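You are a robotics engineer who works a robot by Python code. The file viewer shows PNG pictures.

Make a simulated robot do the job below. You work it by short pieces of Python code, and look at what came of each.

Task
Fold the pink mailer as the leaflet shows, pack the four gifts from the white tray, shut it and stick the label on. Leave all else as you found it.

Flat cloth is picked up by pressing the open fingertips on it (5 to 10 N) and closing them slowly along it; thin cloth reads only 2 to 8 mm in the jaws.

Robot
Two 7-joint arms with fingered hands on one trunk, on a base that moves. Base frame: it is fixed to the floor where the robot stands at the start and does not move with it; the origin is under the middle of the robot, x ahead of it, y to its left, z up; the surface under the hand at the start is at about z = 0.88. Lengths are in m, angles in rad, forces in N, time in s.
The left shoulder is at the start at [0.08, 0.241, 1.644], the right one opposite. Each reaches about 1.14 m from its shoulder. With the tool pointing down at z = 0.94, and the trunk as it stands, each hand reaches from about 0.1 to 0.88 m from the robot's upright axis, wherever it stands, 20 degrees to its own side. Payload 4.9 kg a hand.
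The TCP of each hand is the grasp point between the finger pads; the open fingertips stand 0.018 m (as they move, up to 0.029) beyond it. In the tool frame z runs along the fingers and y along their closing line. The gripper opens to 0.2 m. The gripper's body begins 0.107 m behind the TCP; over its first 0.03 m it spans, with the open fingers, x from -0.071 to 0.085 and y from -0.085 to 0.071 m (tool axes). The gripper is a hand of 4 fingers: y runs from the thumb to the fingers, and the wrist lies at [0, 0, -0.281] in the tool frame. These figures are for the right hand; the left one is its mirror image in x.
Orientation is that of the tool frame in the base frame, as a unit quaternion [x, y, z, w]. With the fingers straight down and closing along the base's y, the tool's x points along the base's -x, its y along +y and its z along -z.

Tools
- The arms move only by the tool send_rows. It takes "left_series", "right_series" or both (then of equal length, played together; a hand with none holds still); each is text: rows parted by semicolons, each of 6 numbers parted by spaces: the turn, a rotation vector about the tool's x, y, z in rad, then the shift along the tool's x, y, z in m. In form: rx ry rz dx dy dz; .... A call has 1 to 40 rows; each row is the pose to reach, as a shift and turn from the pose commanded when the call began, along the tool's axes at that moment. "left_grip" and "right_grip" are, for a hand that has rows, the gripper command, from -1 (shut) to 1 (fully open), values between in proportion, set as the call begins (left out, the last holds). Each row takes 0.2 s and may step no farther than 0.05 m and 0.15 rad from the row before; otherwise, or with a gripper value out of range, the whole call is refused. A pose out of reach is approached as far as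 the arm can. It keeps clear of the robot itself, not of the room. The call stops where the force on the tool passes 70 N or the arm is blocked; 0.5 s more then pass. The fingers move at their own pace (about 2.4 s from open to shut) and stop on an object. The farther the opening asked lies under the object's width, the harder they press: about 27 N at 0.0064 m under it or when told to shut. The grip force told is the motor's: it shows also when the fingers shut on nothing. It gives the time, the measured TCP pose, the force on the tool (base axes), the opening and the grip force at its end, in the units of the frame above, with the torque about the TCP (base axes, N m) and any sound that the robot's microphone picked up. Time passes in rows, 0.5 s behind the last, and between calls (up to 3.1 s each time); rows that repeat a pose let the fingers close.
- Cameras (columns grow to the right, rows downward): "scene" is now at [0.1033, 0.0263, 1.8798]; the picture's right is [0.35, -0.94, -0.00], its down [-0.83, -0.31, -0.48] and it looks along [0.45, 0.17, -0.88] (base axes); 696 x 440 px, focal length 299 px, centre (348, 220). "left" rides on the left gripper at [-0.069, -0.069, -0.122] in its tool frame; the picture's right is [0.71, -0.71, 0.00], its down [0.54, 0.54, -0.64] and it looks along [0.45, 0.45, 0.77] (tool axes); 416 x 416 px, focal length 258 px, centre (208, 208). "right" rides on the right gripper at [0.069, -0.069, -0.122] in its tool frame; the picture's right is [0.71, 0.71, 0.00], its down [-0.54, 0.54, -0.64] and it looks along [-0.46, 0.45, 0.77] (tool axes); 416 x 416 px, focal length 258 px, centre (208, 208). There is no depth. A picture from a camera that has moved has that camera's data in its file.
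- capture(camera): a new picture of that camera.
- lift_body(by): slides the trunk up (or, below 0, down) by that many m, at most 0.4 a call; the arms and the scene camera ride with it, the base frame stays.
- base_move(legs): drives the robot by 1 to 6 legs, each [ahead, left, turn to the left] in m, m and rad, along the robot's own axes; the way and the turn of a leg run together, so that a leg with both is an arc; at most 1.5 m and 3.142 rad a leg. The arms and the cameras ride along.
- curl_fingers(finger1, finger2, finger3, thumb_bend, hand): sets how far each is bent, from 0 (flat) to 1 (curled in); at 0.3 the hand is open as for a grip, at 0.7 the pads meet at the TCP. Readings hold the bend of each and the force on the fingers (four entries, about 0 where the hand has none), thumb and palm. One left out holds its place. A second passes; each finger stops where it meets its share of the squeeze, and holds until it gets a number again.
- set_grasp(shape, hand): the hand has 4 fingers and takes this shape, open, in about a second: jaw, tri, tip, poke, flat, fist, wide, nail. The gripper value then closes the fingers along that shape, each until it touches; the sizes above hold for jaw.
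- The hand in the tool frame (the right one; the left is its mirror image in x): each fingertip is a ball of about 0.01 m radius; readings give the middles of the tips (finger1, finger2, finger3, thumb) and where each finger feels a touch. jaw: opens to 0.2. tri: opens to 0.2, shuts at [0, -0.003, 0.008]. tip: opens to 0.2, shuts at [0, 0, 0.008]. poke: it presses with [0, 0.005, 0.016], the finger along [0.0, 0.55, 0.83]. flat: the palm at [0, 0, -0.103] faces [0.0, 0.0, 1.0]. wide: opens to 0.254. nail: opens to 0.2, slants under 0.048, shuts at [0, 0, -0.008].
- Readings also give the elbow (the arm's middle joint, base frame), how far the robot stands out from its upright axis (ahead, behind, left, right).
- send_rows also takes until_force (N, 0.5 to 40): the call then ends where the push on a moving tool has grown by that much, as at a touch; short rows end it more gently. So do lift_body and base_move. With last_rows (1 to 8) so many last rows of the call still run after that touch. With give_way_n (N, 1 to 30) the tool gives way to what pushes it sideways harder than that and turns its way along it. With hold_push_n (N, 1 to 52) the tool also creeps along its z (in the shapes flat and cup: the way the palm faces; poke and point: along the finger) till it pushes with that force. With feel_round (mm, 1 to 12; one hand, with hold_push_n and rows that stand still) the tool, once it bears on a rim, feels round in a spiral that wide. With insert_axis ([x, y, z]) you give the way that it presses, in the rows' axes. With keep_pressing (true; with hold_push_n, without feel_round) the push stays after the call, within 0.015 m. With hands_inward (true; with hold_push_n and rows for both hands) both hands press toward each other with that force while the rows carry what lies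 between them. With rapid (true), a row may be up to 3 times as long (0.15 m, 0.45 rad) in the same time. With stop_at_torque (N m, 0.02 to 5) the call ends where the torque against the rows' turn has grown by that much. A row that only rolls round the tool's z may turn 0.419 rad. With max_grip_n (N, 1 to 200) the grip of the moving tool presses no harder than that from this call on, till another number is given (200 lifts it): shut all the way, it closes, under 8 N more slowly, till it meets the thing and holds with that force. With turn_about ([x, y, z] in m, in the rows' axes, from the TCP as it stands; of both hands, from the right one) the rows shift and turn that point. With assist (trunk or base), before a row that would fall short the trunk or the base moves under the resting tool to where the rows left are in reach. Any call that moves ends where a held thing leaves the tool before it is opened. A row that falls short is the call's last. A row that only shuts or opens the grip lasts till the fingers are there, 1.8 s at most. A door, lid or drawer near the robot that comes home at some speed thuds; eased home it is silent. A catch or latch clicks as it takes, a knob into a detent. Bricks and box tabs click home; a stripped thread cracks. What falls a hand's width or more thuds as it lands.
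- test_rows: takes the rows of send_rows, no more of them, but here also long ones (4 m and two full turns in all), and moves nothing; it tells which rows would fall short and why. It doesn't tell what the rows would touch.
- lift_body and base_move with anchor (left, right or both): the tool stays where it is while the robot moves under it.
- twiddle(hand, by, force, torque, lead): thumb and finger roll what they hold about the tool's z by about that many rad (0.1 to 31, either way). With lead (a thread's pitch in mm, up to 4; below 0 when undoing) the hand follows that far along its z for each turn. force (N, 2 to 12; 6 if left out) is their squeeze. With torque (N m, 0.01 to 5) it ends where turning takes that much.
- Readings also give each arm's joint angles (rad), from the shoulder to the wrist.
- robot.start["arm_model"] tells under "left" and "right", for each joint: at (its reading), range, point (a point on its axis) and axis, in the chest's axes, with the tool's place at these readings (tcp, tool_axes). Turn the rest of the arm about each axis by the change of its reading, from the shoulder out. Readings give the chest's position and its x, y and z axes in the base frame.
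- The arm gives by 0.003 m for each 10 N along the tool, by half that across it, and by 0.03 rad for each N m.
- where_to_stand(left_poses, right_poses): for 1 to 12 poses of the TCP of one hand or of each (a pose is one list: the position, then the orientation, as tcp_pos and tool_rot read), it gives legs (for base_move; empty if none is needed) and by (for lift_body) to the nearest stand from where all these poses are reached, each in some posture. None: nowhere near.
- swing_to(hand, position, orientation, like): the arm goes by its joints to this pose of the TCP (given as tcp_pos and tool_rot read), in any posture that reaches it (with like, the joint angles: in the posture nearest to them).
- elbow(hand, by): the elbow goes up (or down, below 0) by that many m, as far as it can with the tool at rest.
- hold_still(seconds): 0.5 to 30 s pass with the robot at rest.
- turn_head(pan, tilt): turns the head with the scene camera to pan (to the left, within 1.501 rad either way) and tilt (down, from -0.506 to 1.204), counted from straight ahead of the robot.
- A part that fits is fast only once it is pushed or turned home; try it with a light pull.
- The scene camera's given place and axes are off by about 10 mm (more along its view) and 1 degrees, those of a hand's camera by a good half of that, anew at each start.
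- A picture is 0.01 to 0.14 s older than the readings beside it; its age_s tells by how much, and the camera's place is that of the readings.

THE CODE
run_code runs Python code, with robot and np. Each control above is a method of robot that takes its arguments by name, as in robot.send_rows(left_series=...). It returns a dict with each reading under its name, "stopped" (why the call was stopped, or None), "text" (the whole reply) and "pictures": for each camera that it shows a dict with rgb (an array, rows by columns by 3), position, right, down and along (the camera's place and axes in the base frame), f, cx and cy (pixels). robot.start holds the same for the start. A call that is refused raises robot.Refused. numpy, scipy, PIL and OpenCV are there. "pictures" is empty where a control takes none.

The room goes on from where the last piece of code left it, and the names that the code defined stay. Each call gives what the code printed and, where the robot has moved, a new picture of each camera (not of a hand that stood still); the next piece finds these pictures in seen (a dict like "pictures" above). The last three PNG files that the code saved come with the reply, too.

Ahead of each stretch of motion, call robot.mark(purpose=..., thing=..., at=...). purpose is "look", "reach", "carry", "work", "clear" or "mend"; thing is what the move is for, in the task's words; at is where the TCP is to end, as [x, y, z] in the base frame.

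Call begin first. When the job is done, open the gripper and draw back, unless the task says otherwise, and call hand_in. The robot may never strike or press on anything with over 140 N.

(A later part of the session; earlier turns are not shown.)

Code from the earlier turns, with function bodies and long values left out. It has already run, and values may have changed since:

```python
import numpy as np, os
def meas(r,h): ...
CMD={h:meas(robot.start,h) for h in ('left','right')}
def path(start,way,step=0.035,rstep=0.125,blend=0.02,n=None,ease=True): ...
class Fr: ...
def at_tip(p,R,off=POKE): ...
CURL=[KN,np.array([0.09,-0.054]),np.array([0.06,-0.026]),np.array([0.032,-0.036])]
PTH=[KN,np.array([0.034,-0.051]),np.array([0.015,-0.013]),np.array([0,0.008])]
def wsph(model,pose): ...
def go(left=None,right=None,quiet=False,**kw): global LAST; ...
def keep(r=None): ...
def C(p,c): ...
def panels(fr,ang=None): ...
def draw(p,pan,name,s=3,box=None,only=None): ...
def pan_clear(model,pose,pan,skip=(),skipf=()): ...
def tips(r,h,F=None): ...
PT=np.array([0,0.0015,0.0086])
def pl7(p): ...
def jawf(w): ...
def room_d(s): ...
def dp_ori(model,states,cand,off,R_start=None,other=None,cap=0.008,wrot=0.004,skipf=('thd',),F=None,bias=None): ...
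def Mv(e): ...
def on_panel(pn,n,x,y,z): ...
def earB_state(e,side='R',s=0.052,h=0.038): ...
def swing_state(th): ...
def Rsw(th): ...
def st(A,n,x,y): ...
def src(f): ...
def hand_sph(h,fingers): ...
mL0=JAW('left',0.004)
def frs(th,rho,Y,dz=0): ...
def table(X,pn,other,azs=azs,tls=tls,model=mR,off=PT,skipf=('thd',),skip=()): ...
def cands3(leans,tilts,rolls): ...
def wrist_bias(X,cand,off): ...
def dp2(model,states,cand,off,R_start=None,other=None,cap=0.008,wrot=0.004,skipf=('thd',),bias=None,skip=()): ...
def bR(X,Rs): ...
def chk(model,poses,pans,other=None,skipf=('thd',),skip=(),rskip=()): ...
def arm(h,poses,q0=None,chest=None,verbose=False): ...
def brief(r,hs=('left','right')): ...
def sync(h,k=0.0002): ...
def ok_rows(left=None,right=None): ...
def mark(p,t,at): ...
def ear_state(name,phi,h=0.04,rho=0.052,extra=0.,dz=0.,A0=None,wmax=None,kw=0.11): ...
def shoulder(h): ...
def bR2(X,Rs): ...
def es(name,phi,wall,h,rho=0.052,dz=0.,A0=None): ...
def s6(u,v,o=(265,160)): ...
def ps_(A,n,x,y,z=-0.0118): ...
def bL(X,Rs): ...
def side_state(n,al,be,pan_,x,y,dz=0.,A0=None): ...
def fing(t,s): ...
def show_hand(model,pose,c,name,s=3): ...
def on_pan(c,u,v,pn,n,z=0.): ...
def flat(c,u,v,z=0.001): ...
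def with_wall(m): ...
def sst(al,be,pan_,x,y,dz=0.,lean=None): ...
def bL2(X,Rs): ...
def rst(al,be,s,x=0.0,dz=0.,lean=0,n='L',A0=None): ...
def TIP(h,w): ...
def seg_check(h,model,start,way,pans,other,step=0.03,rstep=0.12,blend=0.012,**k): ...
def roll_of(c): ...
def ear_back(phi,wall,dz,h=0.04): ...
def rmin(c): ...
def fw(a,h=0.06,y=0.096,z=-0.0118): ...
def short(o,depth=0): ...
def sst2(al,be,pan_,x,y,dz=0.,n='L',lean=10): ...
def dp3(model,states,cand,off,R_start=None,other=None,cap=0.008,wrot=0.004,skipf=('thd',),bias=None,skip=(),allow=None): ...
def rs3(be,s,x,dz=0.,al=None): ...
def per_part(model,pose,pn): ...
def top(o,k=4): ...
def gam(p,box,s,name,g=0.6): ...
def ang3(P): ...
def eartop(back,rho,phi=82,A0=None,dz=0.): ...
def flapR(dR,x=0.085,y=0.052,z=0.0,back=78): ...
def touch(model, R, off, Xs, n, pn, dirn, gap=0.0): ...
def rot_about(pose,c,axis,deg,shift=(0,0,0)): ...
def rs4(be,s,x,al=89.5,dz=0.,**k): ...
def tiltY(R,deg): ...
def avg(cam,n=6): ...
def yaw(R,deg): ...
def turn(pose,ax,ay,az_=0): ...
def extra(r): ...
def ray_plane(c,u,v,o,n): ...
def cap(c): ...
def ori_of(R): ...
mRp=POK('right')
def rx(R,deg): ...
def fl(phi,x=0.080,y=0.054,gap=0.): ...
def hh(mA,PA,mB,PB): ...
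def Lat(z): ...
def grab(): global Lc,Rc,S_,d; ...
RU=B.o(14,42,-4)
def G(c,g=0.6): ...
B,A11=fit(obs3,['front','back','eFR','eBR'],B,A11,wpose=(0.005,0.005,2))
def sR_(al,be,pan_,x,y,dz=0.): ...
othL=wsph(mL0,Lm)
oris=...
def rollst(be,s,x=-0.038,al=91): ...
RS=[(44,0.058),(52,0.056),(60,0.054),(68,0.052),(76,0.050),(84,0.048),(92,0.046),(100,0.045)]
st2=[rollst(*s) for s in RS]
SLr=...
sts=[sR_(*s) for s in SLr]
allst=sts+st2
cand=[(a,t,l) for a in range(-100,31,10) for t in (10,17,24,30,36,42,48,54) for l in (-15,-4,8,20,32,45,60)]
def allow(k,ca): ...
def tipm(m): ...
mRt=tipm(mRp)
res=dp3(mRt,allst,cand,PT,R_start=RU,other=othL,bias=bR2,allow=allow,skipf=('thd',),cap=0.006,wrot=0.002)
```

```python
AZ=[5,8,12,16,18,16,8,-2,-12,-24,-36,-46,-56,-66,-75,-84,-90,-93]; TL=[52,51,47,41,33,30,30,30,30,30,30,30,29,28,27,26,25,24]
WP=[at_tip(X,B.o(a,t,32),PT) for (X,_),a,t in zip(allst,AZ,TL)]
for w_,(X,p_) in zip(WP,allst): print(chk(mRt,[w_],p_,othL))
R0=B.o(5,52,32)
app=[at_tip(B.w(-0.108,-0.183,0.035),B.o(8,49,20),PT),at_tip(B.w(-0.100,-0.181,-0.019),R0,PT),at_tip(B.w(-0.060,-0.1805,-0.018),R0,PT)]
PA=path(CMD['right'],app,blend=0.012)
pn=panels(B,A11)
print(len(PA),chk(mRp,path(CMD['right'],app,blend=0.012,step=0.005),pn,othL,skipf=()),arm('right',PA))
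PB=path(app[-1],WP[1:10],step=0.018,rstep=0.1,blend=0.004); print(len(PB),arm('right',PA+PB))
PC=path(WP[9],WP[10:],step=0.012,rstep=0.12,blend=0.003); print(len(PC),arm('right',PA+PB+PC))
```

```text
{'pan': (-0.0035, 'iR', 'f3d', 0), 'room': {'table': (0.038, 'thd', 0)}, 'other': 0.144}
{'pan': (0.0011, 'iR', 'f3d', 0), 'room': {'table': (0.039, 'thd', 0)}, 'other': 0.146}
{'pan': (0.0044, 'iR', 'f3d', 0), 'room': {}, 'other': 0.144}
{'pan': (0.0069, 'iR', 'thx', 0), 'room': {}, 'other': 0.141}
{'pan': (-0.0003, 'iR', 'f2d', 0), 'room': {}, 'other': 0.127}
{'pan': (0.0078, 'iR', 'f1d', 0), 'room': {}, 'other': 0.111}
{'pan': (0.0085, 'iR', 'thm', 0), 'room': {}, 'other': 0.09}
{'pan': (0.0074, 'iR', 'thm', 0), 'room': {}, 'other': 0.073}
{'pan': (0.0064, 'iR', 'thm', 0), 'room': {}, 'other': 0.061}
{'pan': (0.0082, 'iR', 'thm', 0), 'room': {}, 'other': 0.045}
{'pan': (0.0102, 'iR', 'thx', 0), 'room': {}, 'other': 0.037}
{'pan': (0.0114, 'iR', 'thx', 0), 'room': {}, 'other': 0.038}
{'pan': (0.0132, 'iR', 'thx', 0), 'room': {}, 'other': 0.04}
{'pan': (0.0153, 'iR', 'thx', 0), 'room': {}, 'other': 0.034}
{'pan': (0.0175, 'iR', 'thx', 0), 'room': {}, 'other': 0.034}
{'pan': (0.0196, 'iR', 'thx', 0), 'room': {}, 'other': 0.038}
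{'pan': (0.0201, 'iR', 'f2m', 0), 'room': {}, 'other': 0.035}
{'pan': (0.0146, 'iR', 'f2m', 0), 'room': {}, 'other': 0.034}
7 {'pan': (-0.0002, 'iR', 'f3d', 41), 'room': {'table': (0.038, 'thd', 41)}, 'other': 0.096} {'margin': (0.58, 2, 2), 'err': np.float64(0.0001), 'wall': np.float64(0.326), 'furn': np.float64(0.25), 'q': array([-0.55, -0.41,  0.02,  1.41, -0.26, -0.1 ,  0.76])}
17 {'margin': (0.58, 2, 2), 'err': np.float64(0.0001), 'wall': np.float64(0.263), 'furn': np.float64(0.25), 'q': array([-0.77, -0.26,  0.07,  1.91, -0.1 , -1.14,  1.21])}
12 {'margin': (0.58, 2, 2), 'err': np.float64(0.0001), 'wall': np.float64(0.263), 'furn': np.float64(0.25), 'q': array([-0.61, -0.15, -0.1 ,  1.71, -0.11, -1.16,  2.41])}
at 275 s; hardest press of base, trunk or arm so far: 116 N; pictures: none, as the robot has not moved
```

```python
AZ=[-8,0,10,18,25,18,8,-2,-12,-24,-36,-46,-56,-66,-75,-84,-90,-93]; TL=[54,53,48,41,31,30,30,30,30,30,30,30,29,28,27,26,25,24]
WP=[at_tip(X,B.o(a,t,32),PT) for (X,_),a,t in zip(allst,AZ,TL)]
print([chk(mRt,[w_],p_,othL)['pan'][0] for w_,(X,p_) in zip(WP,allst)])
R0=B.o(-8,54,32)
app=[at_tip(B.w(-0.108,-0.183,0.035),B.o(0,50,20),PT),at_tip(B.w(-0.100,-0.181,-0.019),R0,PT),at_tip(B.w(-0.060,-0.1805,-0.018),R0,PT)]
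PA=path(CMD['right'],app,blend=0.012,step=0.028)
c=chk(mRp,path(CMD['right'],app,blend=0.012,step=0.005),pn,othL,skipf=()); a=arm('right',PA); print(len(PA),c,a)
assert a['margin'][0]>0.3 and ok_rows(right=PA)
mark('reach','right side wall',PA[-1][0])
r=robot.set_grasp(shape='poke',hand='right'); LAST=r; print(r['right_fingertips'],r['stopped'])
r=go(right=PA,quiet=True); brief(r); print(tips(r,'right',B).round(4),r['right_fingertips'])
```

```text
[0.0039, 0.0053, 0.0061, 0.0072, 0.0036, 0.0075, 0.0085, 0.0074, 0.0064, 0.0082, 0.0102, 0.0114, 0.0132, 0.0153, 0.0175, 0.0196, 0.0201, 0.0146]
9 {'pan': (0.005, 'sR', 'thd', 41), 'room': {'table': (0.038, 'thd', 41)}, 'other': 0.096} {'margin': (0.57, 2, 3), 'err': np.float64(0.0), 'wall': np.float64(0.333), 'furn': np.float64(0.251), 'q': array([-0.51, -0.41, -0.  ,  1.38, -0.23, -0.04,  0.93])}
[[0.0346, 0.0005, -0.0371], [-0.0001, 0.0338, -0.0365], [-0.0329, 0.0001, -0.0377], [0.0002, -0.0004, 0.0078]] None
t 278.6 stopped None
  left [0.5073, 0.1754, 0.9048] F [-7.5, 5.5, 38.4] ff [0.1, 0.0, 19.8, 0.1, 44.0, 0.0] w 0.0002 q [-0.141, -0.117, 0.103, 1.545, 0.216, -1.293, -0.778] elb [0.0698, 0.2468, 1.2778]
  right [0.429, -0.0441, 0.8682] F [1.6, -0.1, -0.3] ff [0.0, 0.0, 0.0, 0.0, 0.0, 0.0] w 0.0 q [-0.487, -0.417, -0.016, 1.386, -0.248, -0.023, 0.939] elb [-0.0498, -0.309, 1.2963]
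[[-0.0965 -0.1718  0.0265]
 [-0.0672 -0.2105  0.0313]
 [-0.0907 -0.2289 -0.0082]
 [-0.0617 -0.1798 -0.0178]] [[0.0331, -0.0002, -0.0386], [0.0001, 0.0357, -0.0377], [-0.034, -0.0002, -0.0388], [0.0002, -0.0004, 0.0078]]
at 279 s; hardest press of base, trunk or arm so far: 116 N; pictures: scene, right
```

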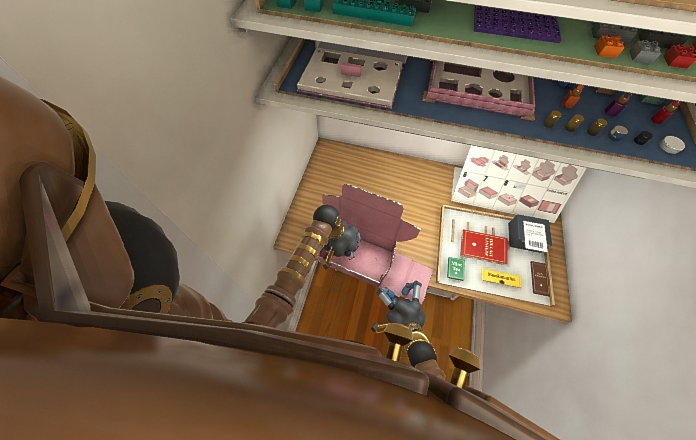

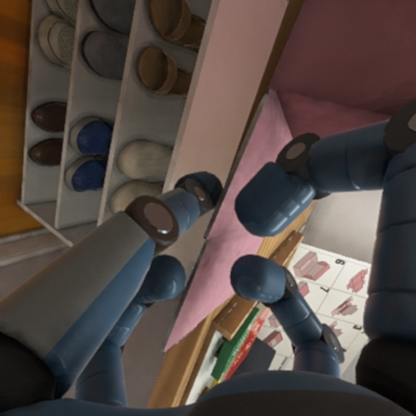

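```python
PB=path(CMD['right'],WP[1:10],step=0.016,rstep=0.1,blend=0.004); a=arm('right',PB); print(len(PB),a)
assert a['margin'][0]>0.3 and ok_rows(right=PB)
mark('work','right side wall (fold up)',PB[-1][0])
r=go(right=PB,quiet=True); brief(r); print(tips(r,'right',B).round(4))
d=keep(); S_,Lc,Rc=[C(d[c],c) for c in ('scene','left','right')]
pn=allst[9][1]
draw(S_,pn,'a.png',s=6,box=(265,160,445,325)); draw(G(Rc),pn,'b.png',s=2); draw(G(Lc),pn,'c.png',s=2)
```

```text
19 {'margin': (0.6, 4, 12), 'err': np.float64(0.0), 'wall': np.float64(0.246), 'furn': np.float64(0.255), 'q': array([-0.87, -0.26,  0.14,  1.91, -0.09, -1.15,  1.23])}
t 282.9 stopped None
  left [0.5072, 0.1755, 0.9048] F [-8.3, 6.6, 40.9] ff [0.0, 0.0, 10.4, 0.0, 49.8, 0.1] w 0.0002 q [-0.141, -0.117, 0.103, 1.546, 0.216, -1.295, -0.778] elb [0.0718, 0.2497, 1.2775]
  right [0.4598, 0.0399, 1.0329] F [-0.1, -1.9, 0.5] ff [0.0, 0.0, 0.1, 0.0, 1.8, 0.1] w 0.0 q [-0.892, -0.278, 0.15, 1.923, -0.098, -1.141, 1.251] elb [0.0321, -0.3073, 1.2813]
[[-0.0472 -0.0797  0.1987]
 [-0.0266 -0.1237  0.1943]
 [-0.0681 -0.1371  0.171 ]
 [-0.0366 -0.0965  0.1458]]
at 283 s; hardest press of base, trunk or arm so far: 116 N; pictures: scene, right, a.png, b.png, c.png
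```

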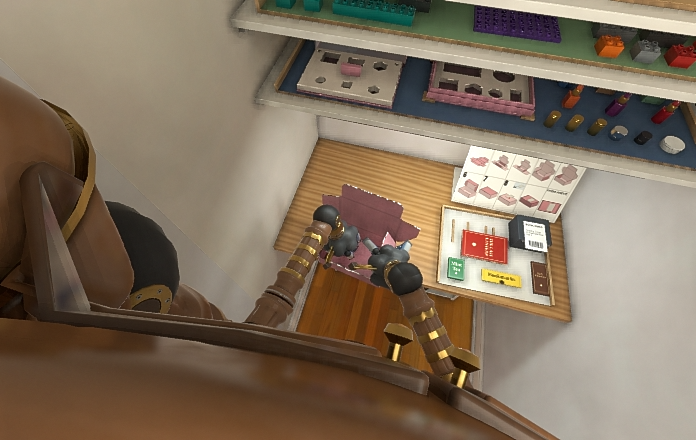

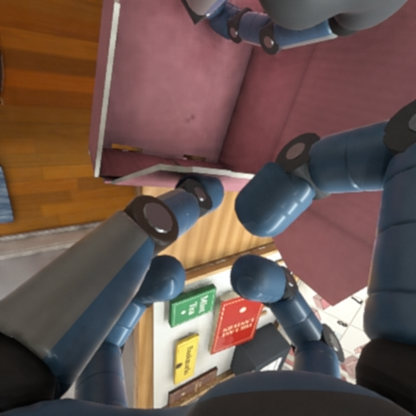

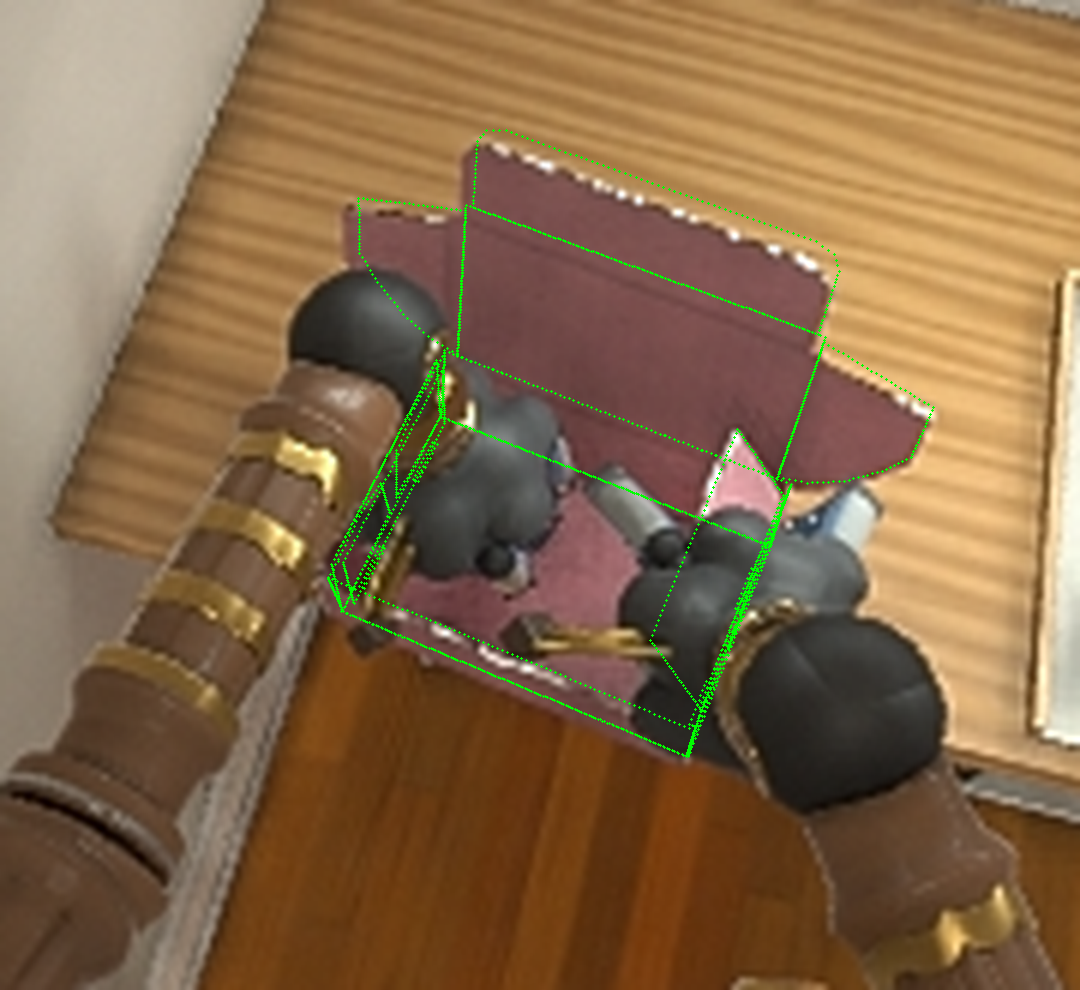

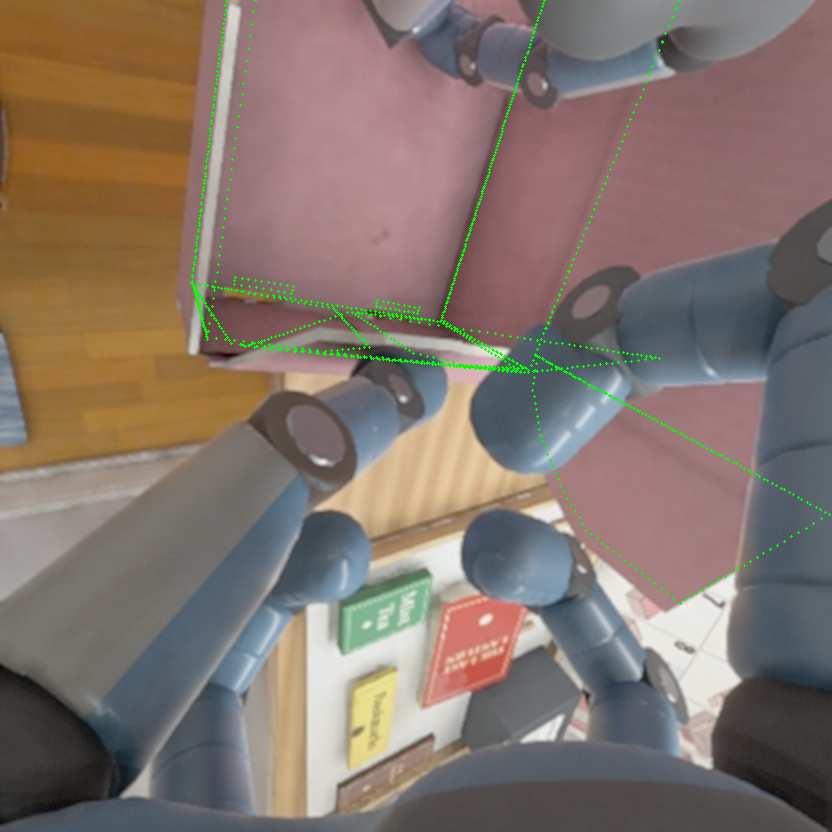

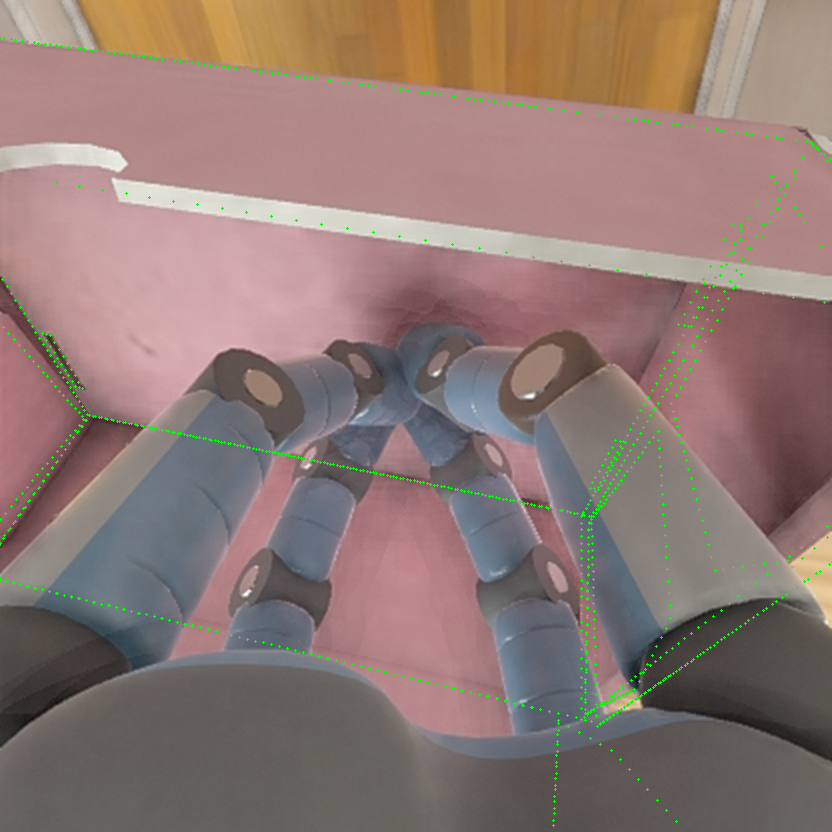

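```python
B=Fr(B.w(-0.001,-0.003,0),B.deg)
st2=[rollst(*s) for s in RS]
WP2=[at_tip(X,B.o(a,t,32),PT) for (X,_),a,t in zip(st2,AZ[10:],TL[10:])]
PC=path(CMD['right'],WP2,step=0.008,rstep=0.09,blend=0.003); a=arm('right',PC); print(len(PC),a,hh(mL0,[meas(LAST,'left')],mRp,PC))
assert a['margin'][0]>0.3 and ok_rows(right=PC)
mark('work','right inner wall (fold in over the ears)',PC[-1][0])
r=go(right=PC,quiet=True,until_force=10); brief(r); print(tips(r,'right',B).round(4),r['right_fingertips'],ori_of(meas(r,'right')[1]))
```

```text
15 {'margin': (0.57, 7, 14), 'err': np.float64(0.0), 'wall': np.float64(0.328), 'furn': np.float64(0.28), 'q': array([-0.72, -0.16, -0.01,  1.72, -0.1 , -1.16,  2.43])} (0.037, 'body', 'thp', 14)
t 286.5 stopped None
  left [0.5074, 0.1754, 0.9048] F [-8.8, 4.9, 39.5] ff [0.1, 0.0, 15.4, 0.0, 45.8, 0.1] w 0.0002 q [-0.141, -0.119, 0.103, 1.546, 0.216, -1.295, -0.778] elb [0.0676, 0.2496, 1.2735]
  right [0.4601, 0.069, 0.9758] F [0.0, -0.5, 1.1] ff [0.1, 0.0, 0.0, 0.1, 1.8, 0.1] w 0.0 q [-0.712, -0.166, -0.021, 1.73, -0.106, -1.155, 2.438] elb [0.0539, -0.2599, 1.2762]
[[-0.0235 -0.0769  0.1409]
 [-0.0546 -0.1086  0.1207]
 [-0.0865 -0.0707  0.1187]
 [-0.0385 -0.0627  0.0866]] [[0.0331, -0.0002, -0.0386], [0.0001, 0.0357, -0.0377], [-0.034, -0.0002, -0.0388], [-0.0004, -0.0012, 0.0088]] (np.float64(-93.0), np.float64(24.0), np.float64(31.7))
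at 287 s; hardest press of base, trunk or arm so far: 116 N; pictures: scene, right
```

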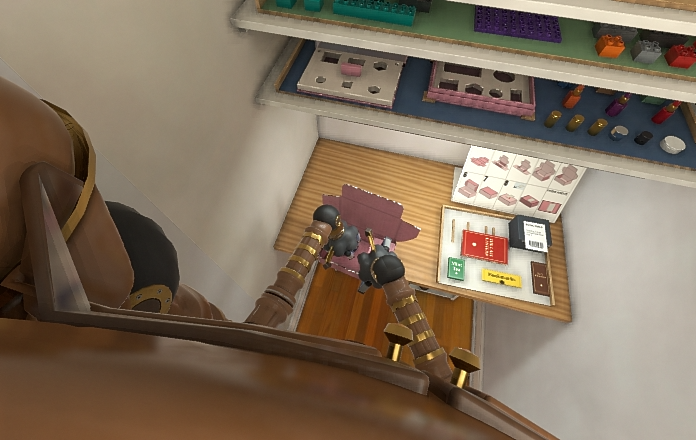

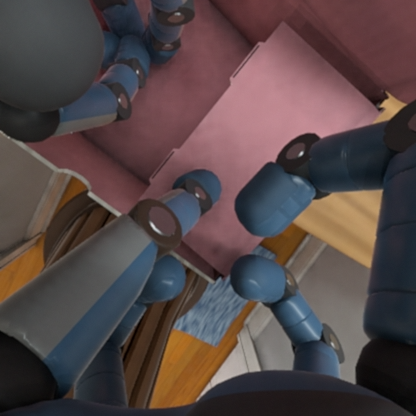

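```python
grab()
pn=st2[-1][1]
draw(G(Rc),pn,'a.png',s=2)
mRo=hand_sph('right',[CURL,CURL,jawf(0.15),PTH]); mRm=hand_sph('right',[CURL,CURL,jawf(0.11),PTH]); mRn=hand_sph('right',[CURL,CURL,jawf(0.08),PTH])
Lm=meas(LAST,'left'); othL=wsph(mL0,Lm)
RS3=[(100,0.045),(112,0.044),(125,0.043),(138,0.042),(150,0.041),(162,0.040),(172,0.039),(180,0.038)]
st3=[sR_(91 if be<150 else 90,be,'i',-0.037,s) for be,s in RS3]
for s,(X,_) in zip(RS3,st3): print(s,B.b(X).round(4))
cand=[(a,t,l) for a in range(-115,-79,5) for t in (6,10,14,18,22,26) for l in (-60,-45,-30,-15,0,15,32,50,65)]
for m in (mRo,mRm,mRn):
    res=dp3(m,st3,cand,PT,R_start=CMD['right'][1],other=othL,bias=bR2,skipf=('thd',),cap=0.006,wrot=0.002)
    print([(r_[0],chk(m,[at_tip(X,B.o(*r_[0]),PT)],p_,othL)['pan'][:3],r_[1]) for r_,(X,p_) in zip(res,st3)])
```

```text
(100, 0.045) [-0.037  -0.065   0.0868]
(112, 0.044) [-0.037  -0.066   0.0769]
(125, 0.043) [-0.037  -0.069   0.0669]
(138, 0.042) [-0.037  -0.074   0.0581]
(150, 0.041) [-0.037  -0.081   0.0519]
(162, 0.04) [-0.037  -0.088   0.0465]
(172, 0.039) [-0.037  -0.0944  0.0434]
(180, 0.038) [-0.037  -0.0997  0.042 ]
[((-95, 10, 15), (0.0231, 'rR', 'f2m'), 0.0118), ((-95, 10, 15), (0.0153, 'rR', 'f2m'), 0.0113), ((-95, 10, 15), (0.0086, 'sR', 'f2m'), 0.0086), ((-95, 10, 0), (0.0044, 'sR', 'f2d'), 0.0044), ((-95, 6, -15), (0.002, 'rR', 'f2d'), 0.002), ((-80, 26, 65), (0.0042, 'sR', 'f2d'), 0.0042), ((-80, 22, 50), (0.0053, 'iR', 'f1d'), 0.0053), ((-80, 14, 32), (0.006, 'rR', 'f1d'), 0.006)]
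[((-95, 6, 15), (0.007, 'front', 'f3d'), 0.007), ((-95, 6, 15), (0.0069, 'front', 'f3d'), 0.0069), ((-95, 6, 15), (0.0079, 'front', 'f3d'), 0.0065), ((-95, 6, 15), (0.0043, 'sR', 'f2d'), 0.0043), ((-95, 6, -15), (0.002, 'rR', 'f2d'), 0.002), ((-80, 26, 65), (0.0042, 'sR', 'f2d'), 0.0042), ((-80, 22, 50), (0.0053, 'iR', 'f1d'), 0.0053), ((-80, 14, 32), (0.006, 'rR', 'f1d'), 0.006)]
[((-115, 26, 65), (-0.0004, 'front', 'f3d'), -0.0004), ((-90, 14, 65), (-0.0078, 'front', 'f3d'), -0.0078), ((-90, 10, 50), (-0.0068, 'front', 'f3d'), -0.0068), ((-90, 10, 50), (-0.0059, 'front', 'f3d'), -0.0059), ((-90, 10, 50), (-0.0053, 'front', 'f3d'), -0.0053), ((-90, 10, 50), (-0.0047, 'front', 'f3d'), -0.0047), ((-90, 10, 50), (-0.0044, 'front', 'f3d'), -0.0044), ((-90, 10, 50), (-0.0043, 'front', 'f3d'), -0.0043)]
at 287 s; hardest press of base, trunk or arm so far: 116 N; pictures: a.png
```

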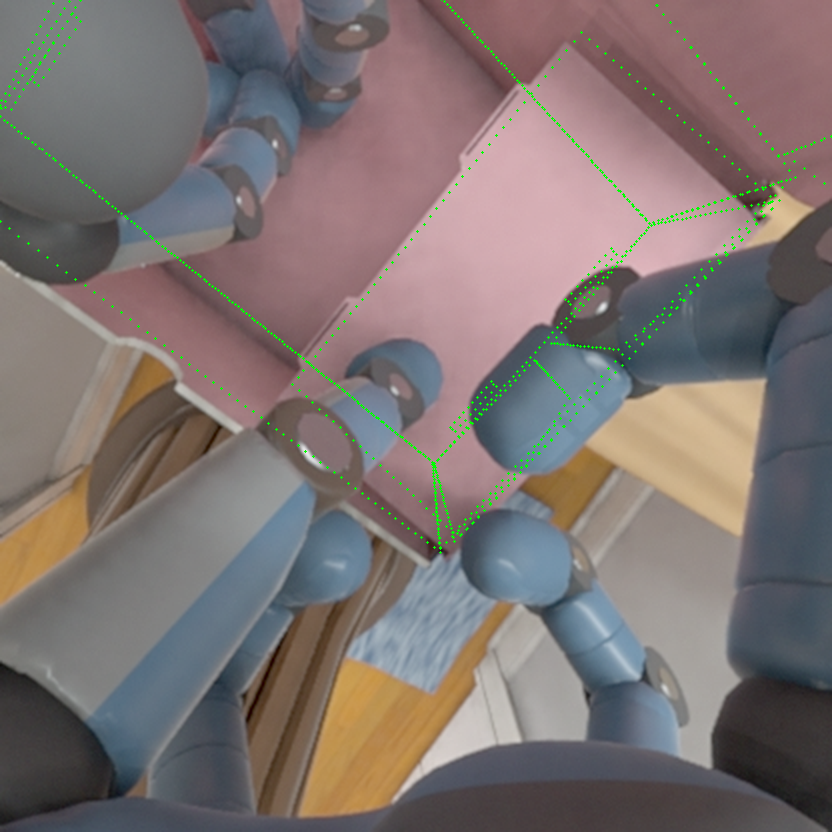

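```python
print(LAST['right_bend'],LAST['right_shape'])
B=Fr(B.w(-0.002,0.001,0),B.deg)
X100,p100=sR_(91,100,'i',-0.037,0.045); print(B.b(X100),B.b(CMD['right'][0]+CMD['right'][1]@PT))
sw=(np.array([[-0.043,0,-0.02,0.0108],[-0.05,0,-0.008,0.0108],[-0.055,0,0.0,0.0108],[-0.065,0,0.009,0.0108]]),['f3d']*4)
for o in ((-93,24,32),(-95,14,55),(-95,10,50),(-95,10,15),(-95,8,60),(-95,6,40)):
    ps=at_tip(X100,B.o(*o),PT); print(o,pan_clear(sw,ps,p100,skipf=()),chk(mRp,[ps],p100,othL),chk(mRo,[ps],p100,othL)['pan'])
RS3=[(100,0.045),(112,0.042),(125,0.039),(138,0.036),(150,0.035),(162,0.035),(172,0.036),(180,0.037)]
st3=[sR_(91 if be<150 else 90,be,'i',-0.037,s) for be,s in RS3]
for o in ((-95,10,50),(-95,10,15),(-95,12,0),(-100,14,10)):
    print(o,[(lambda c:(c['pan'][:3],c['other']))(chk(mRo,[at_tip(X,B.o(*o),PT)],p_,othL)) for X,p_ in st3])
```

```text
[0.75, 0.75, 0.75, 0.79] poke
[-0.037      -0.06501616  0.08676053] [-0.036      -0.06601616  0.08676053]
(-93, 24, 32) (-0.0034, 'front', 'f3d') {'pan': (0.0146, 'iR', 'f2m', 0), 'room': {}, 'other': 0.037} (0.0146, 'iR', 'f2m', 0)
(-95, 14, 55) (0.0035, 'front', 'f3d') {'pan': (0.0169, 'rR', 'f2m', 0), 'room': {}, 'other': 0.03} (0.0169, 'rR', 'f2m', 0)
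(-95, 10, 50) (0.0044, 'front', 'f3d') {'pan': (0.0199, 'iR', 'f2m', 0), 'room': {}, 'other': 0.025} (0.0199, 'iR', 'f2m', 0)
(-95, 10, 15) (0.0016, 'front', 'f3d') {'pan': (0.0231, 'rR', 'f2m', 0), 'room': {}, 'other': 0.02} (0.0231, 'rR', 'f2m', 0)
(-95, 8, 60) (0.0062, 'front', 'f3d') {'pan': (0.0207, 'iR', 'f2m', 0), 'room': {}, 'other': 0.023} (0.0207, 'iR', 'f2m', 0)
(-95, 6, 40) (0.0055, 'front', 'f3d') {'pan': (0.0229, 'rR', 'f2m', 0), 'room': {}, 'other': 0.019} (0.0229, 'rR', 'f2m', 0)
(-95, 10, 50) [((0.0199, 'iR', 'f2m'), 0.025), ((0.0143, 'sR', 'f2m'), 0.027), ((0.0101, 'sR', 'f2d'), 0.03), ((0.007, 'sR', 'f2d'), 0.035), ((0.0048, 'rR', 'f2d'), 0.038), ((0.0017, 'sR', 'f2d'), 0.041), ((-0.0029, 'rR', 'f1m'), 0.044), ((-0.0085, 'iR', 'f1m'), 0.048)]
(-95, 10, 15) [((0.0231, 'rR', 'f2m'), 0.02), ((0.017, 'iR', 'f2m'), 0.021), ((0.0125, 'rR', 'f2d'), 0.023), ((0.009, 'rR', 'f2d'), 0.022), ((0.0056, 'rR', 'f2d'), 0.024), ((0.0023, 'sR', 'f2d'), 0.027), ((0.0011, 'rR', 'f2d'), 0.03), ((-0.0036, 'iR', 'f1m'), 0.034)]
(-95, 12, 0) [((0.023, 'iR', 'thm'), 0.017), ((0.0181, 'iR', 'f2m'), 0.018), ((0.0133, 'rR', 'f2d'), 0.016), ((0.0096, 'rR', 'f2d'), 0.015), ((0.0061, 'rR', 'f2d'), 0.017), ((0.0028, 'rR', 'f2d'), 0.019), ((0.0004, 'sR', 'f2d'), 0.022), ((-0.0007, 'rR', 'f1m'), 0.026)]
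(-100, 14, 10) [((0.0211, 'rR', 'f2m'), 0.021), ((0.015, 'iR', 'f2m'), 0.022), ((0.0105, 'sR', 'f2m'), 0.025), ((0.0073, 'rR', 'f2d'), 0.027), ((0.0039, 'sR', 'f2d'), 0.03), ((0.0009, 'rR', 'f2d'), 0.033), ((-0.0002, 'sR', 'f2d'), 0.036), ((-0.0026, 'iR', 'f1m'), 0.04)]
at 287 s; hardest press of base, trunk or arm so far: 116 N; pictures: none, as the robot has not moved
```

```python
ps=at_tip(X100,B.o(-95,8,55),PT)
PD=path(CMD['right'],[ps],rstep=0.1); a=arm('right',PD); print(len(PD),a)
assert a['margin'][0]>0.3 and ok_rows(right=PD)
r=go(right=PD,quiet=True); brief(r,('right',))
r=robot.curl_fingers(hand='right',finger3=0.42); LAST=r; print(r['right_fingertips'],r['right_finger forces'])
r=robot.hold_still(seconds=1.5); LAST=r; print(r['right_fingertips'],r['right_finger forces'],r['right_bend']); print(tips(r,'right',B).round(4))
```

```text
4 {'margin': (0.53, 6, 3), 'err': np.float64(0.0), 'wall': np.float64(0.352), 'furn': np.float64(0.2), 'q': array([-0.68,  0.01,  0.02,  1.6 ,  0.03, -1.48,  2.37])}
t 287.6 stopped stopped in row 2 (left hand): the held thing left the tool; the commanded pose is now the measured one
  right [0.4644, 0.069, 0.9761] F [0.3, 0.6, 1.9] ff [0.0, 0.0, 0.1, 0.1, 1.6, 0.0] w 0.0 q [-0.709, -0.154, -0.023, 1.73, -0.096, -1.187, 2.429] elb [0.0564, -0.2566, 1.2769]
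[[0.0331, -0.0002, -0.0386], [0.0001, 0.0357, -0.0377], [-0.0424, 0.0001, -0.0209], [0.0004, 0.0004, 0.008]] [0.0, 0.0, 0.1, 0.0, 1.8, 0.0]
[[0.0331, -0.0002, -0.0386], [0.0001, 0.0357, -0.0377], [-0.0511, -0.0002, -0.0068], [0.0004, 0.0004, 0.008]] [0.0, 0.0, 6.1, 0.0, 1.3, 0.0] [0.75, 0.75, 0.56, 0.81]
[[-0.017  -0.0765  0.1435]
 [-0.0484 -0.1085  0.1244]
 [-0.0865 -0.0628  0.088 ]
 [-0.033  -0.0647  0.0901]]
at 290 s; hardest press of base, trunk or arm so far: 116 N; pictures: scene, right, left
```

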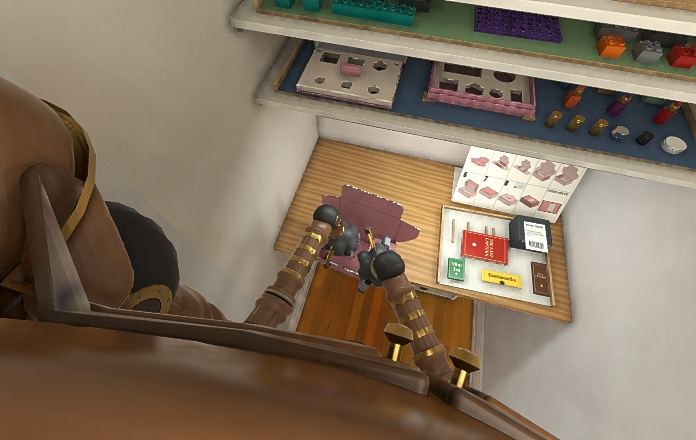

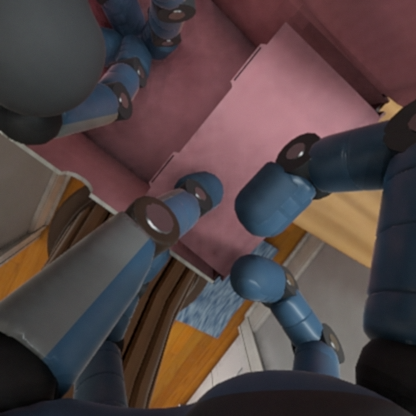

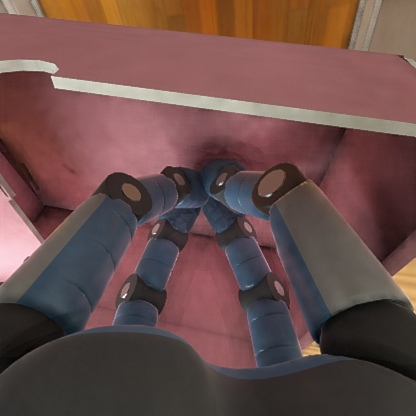

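```python
brief(LAST); print(LAST['left_fingertips'],LAST['left_bend']); print(tips(LAST,'left',B).round(4)); print(ori_of(meas(LAST,'right')[1]))
for h in ('left','right'): print(h,(CMD[h][0]-meas(LAST,h)[0]).round(4))
```

```text
t 290.4 stopped None
  left [0.5109, 0.1774, 0.9056] F [-0.1, 1.7, 6.7] ff [0.1, 0.0, 0.0, 0.1, 13.0, 0.1] w 0.0 q [-0.141, -0.12, 0.103, 1.555, 0.213, -1.297, -0.775] elb [0.0694, 0.2488, 1.2734]
  right [0.4634, 0.0697, 0.9788] F [1.4, -1.3, 8.0] ff [0.0, 0.0, 6.1, 0.0, 1.3, 0.0] w 0.0423 q [-0.707, -0.154, -0.019, 1.733, -0.091, -1.194, 2.424] elb [0.0617, -0.258, 1.2769]
[[-0.0047, 0.0032, 0.0045], [-0.0001, 0.0164, 0.0109], [0.0121, 0.0011, 0.0093], [-0.0003, -0.0113, 0.0087]] [0.72, 0.66, 0.68, 0.7]
[[ 0.0053  0.0379  0.0209]
 [ 0.019   0.0317  0.0176]
 [ 0.0156  0.0509  0.0149]
 [-0.0019  0.0496  0.0132]]
(np.float64(-93.0), np.float64(22.5), np.float64(32.8))
left [-0.003  -0.0043 -0.014 ]
right [-0.0017  0.0013 -0.0021]
at 290 s; hardest press of base, trunk or arm so far: 116 N; pictures: none, as the robot has not moved
```

```python
sync('left'); sync('right')
Lp=(CMD['left'][0]+np.array([-0.001,-0.001,-0.0105]),CMD['left'][1])
ps=at_tip(X100,B.o(-95,8,55),PT)
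PD=path(CMD['right'],[ps],rstep=0.1); PL=path(CMD['left'],[Lp],step=0.004,n=3); a=arm('right',PD); print(len(PD),a)
assert a['margin'][0]>0.3 and ok_rows(PL,PD)
mark('mend','right inner wall (fold in over the ears)',PD[-1][0])
r=go(PL,PD,quiet=True); brief(r)
if not r['stopped']: CMD['left']=Lp
print(r['right_fingertips'],r['right_bend']); print(tips(r,'right',B).round(4))
```

```text
4 {'margin': (0.53, 6, 3), 'err': np.float64(0.0), 'wall': np.float64(0.352), 'furn': np.float64(0.2), 'q': array([-0.68,  0.  ,  0.01,  1.61,  0.03, -1.48,  2.38])}
t 291.5 stopped stopped in row 4 (right hand): the held thing left the tool; the commanded pose is now the measured one
  left [0.5124, 0.1776, 0.9063] F [1.2, 2.1, 4.3] ff [0.0, 0.0, 0.1, 0.0, 12.2, 0.0] w 0.0003 q [-0.143, -0.12, 0.101, 1.559, 0.208, -1.297, -0.77] elb [0.0694, 0.2488, 1.2734]
  right [0.4625, 0.0687, 0.9765] F [0.9, -0.2, 1.8] ff [0.0, 0.1, 0.0, 0.0, 1.6, 0.0] w 0.0423 q [-0.688, -0.096, -0.016, 1.698, -0.038, -1.318, 2.405] elb [0.0775, -0.2422, 1.2749]
[[0.0331, -0.0002, -0.0386], [0.0001, 0.0357, -0.0377], [-0.0627, -0.0004, 0.0007], [0.0004, 0.0004, 0.008]] [0.75, 0.75, 0.5, 0.81]
[[-0.0133 -0.0763  0.1394]
 [-0.047  -0.1084  0.1248]
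 [-0.0976 -0.0607  0.0812]
 [-0.0346 -0.066   0.0875]]
at 292 s; hardest press of base, trunk or arm so far: 116 N; pictures: scene, right
```

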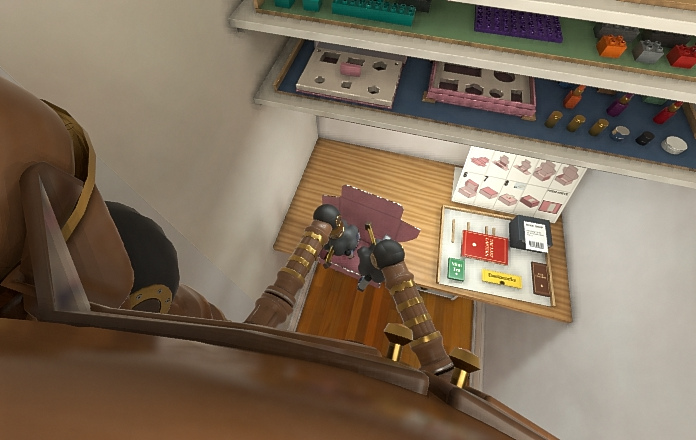

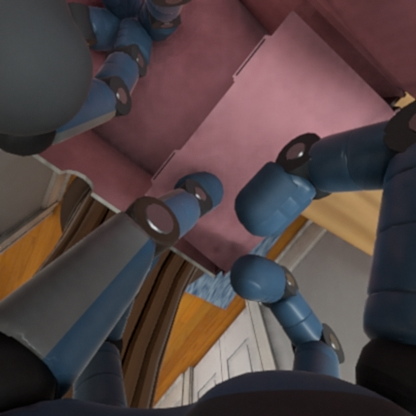

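```python
sync('left'); sync('right')
Lp=(CMD['left'][0]+np.array([-0.002,-0.001,-0.0100]),CMD['left'][1])
PL=path(CMD['left'],[Lp],n=2)
r=go(left=PL,quiet=True); brief(r); assert not r['stopped']; CMD['left']=Lp
print(r['right_fingertips'],r['right_bend'])
f3=np.array(r['right_fingertips'][2]); assert abs(f3[0])>0.068
Lm=meas(LAST,'left'); othL=wsph(mL0,Lm)
OR3=[(-95,11,35),(-95,11,20),(-95,11,10),(-95,11,0),(-95,11,0)]
W3=[at_tip(X,B.o(*o),PT) for (X,_),o in zip(st3[1:6],OR3)]
print([(lambda c:(c['pan'][:3],c['other']))(chk(mRo,[w_],p_,othL)) for w_,(X,p_) in zip(W3,st3[1:6])])
PD=path(CMD['right'],W3,step=0.006,rstep=0.05,blend=0.002); a=arm('right',PD); print(len(PD),a)
assert a['margin'][0]>0.3 and ok_rows(right=PD)
mark('work','right inner wall (fold in over the ears)',PD[-1][0])
r=go(right=PD,quiet=True,until_force=12); brief(r); print(r['right_fingertips']); print(tips(r,'right',B).round(4))
```

```text
t 292.4 stopped None
  left [0.5097, 0.1787, 0.9031] F [-3.7, 4.6, 25.8] ff [0.1, 0.0, 0.0, 0.1, 37.2, 0.1] w 0.0 q [-0.141, -0.12, 0.101, 1.55, 0.204, -1.285, -0.771] elb [0.0694, 0.2488, 1.2734]
  right [0.4622, 0.0702, 0.9764] F [-0.5, 0.1, 2.1] ff [0.0, 0.0, 0.0, 0.1, 1.6, 0.0] w 0.0421 q [-0.688, -0.094, -0.016, 1.693, -0.038, -1.312, 2.405] elb [0.0775, -0.2422, 1.2749]
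[[0.0331, -0.0002, -0.0386], [0.0001, 0.0357, -0.0377], [-0.0771, -0.0001, 0.007], [0.0, 0.0006, 0.009]] [0.75, 0.75, 0.43, 0.81]
[((0.0148, 'rR', 'f2m'), 0.028), ((0.0117, 'rR', 'f2d'), 0.027), ((0.0091, 'rR', 'f2d'), 0.022), ((0.0063, 'rR', 'f2d'), 0.019), ((0.003, 'rR', 'f2d'), 0.021)]
9 {'margin': (0.54, 7, 6), 'err': np.float64(0.0), 'wall': np.float64(0.333), 'furn': np.float64(0.227), 'q': array([-0.7 , -0.03, -0.03,  1.55, -0.14, -1.39,  2.46])}
t 294.9 stopped None
  left [0.5086, 0.1805, 0.9037] F [-4.9, 6.5, 27.1] ff [0.1, 0.1, 0.1, 0.1, 35.9, 0.0] w 0.0 q [-0.141, -0.122, 0.101, 1.553, 0.202, -1.288, -0.771] elb [0.068, 0.2433, 1.2765]
  right [0.4587, 0.0508, 0.9422] F [1.1, 1.5, 2.9] ff [0.0, 0.0, 0.0, 0.0, 3.3, 0.1] w 0.0435 q [-0.698, -0.035, -0.035, 1.564, -0.141, -1.389, 2.461] elb [0.102, -0.2225, 1.2789]
[[0.0331, -0.0002, -0.0386], [0.0001, 0.0357, -0.0377], [-0.0804, -0.0002, 0.0078], [-0.0007, -0.0019, 0.0094]]
[[-0.0147 -0.0877  0.1052]
 [-0.0498 -0.1206  0.0973]
 [-0.1166 -0.078   0.0376]
 [-0.0382 -0.0831  0.0516]]
at 295 s; hardest press of base, trunk or arm so far: 116 N; pictures: scene, right, left
```

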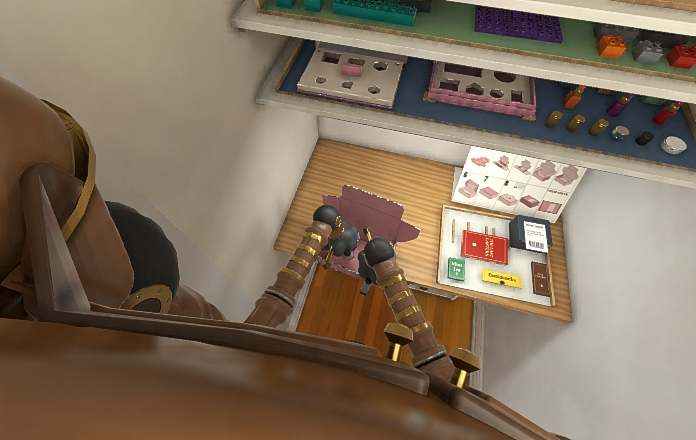

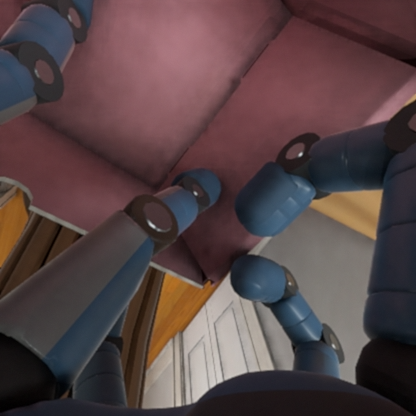

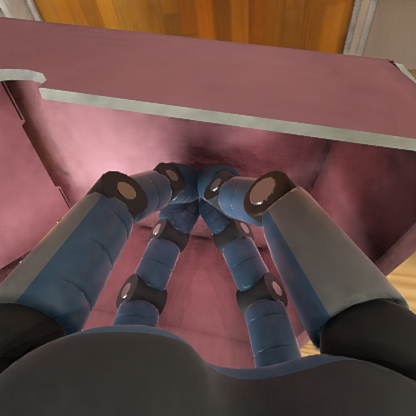

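```python
grab()
pn=st3[5][1]
draw(G(Rc),pn,'a.png',s=3,box=(60,0,416,320)); draw(G(Lc),pn,'b.png',s=4,box=(0,50,160,300)); gam(d['right'],(60,0,416,320),3,'c.png',0.55)
```

```text
at 295 s; hardest press of base, trunk or arm so far: 116 N; pictures: a.png, b.png, c.png
```

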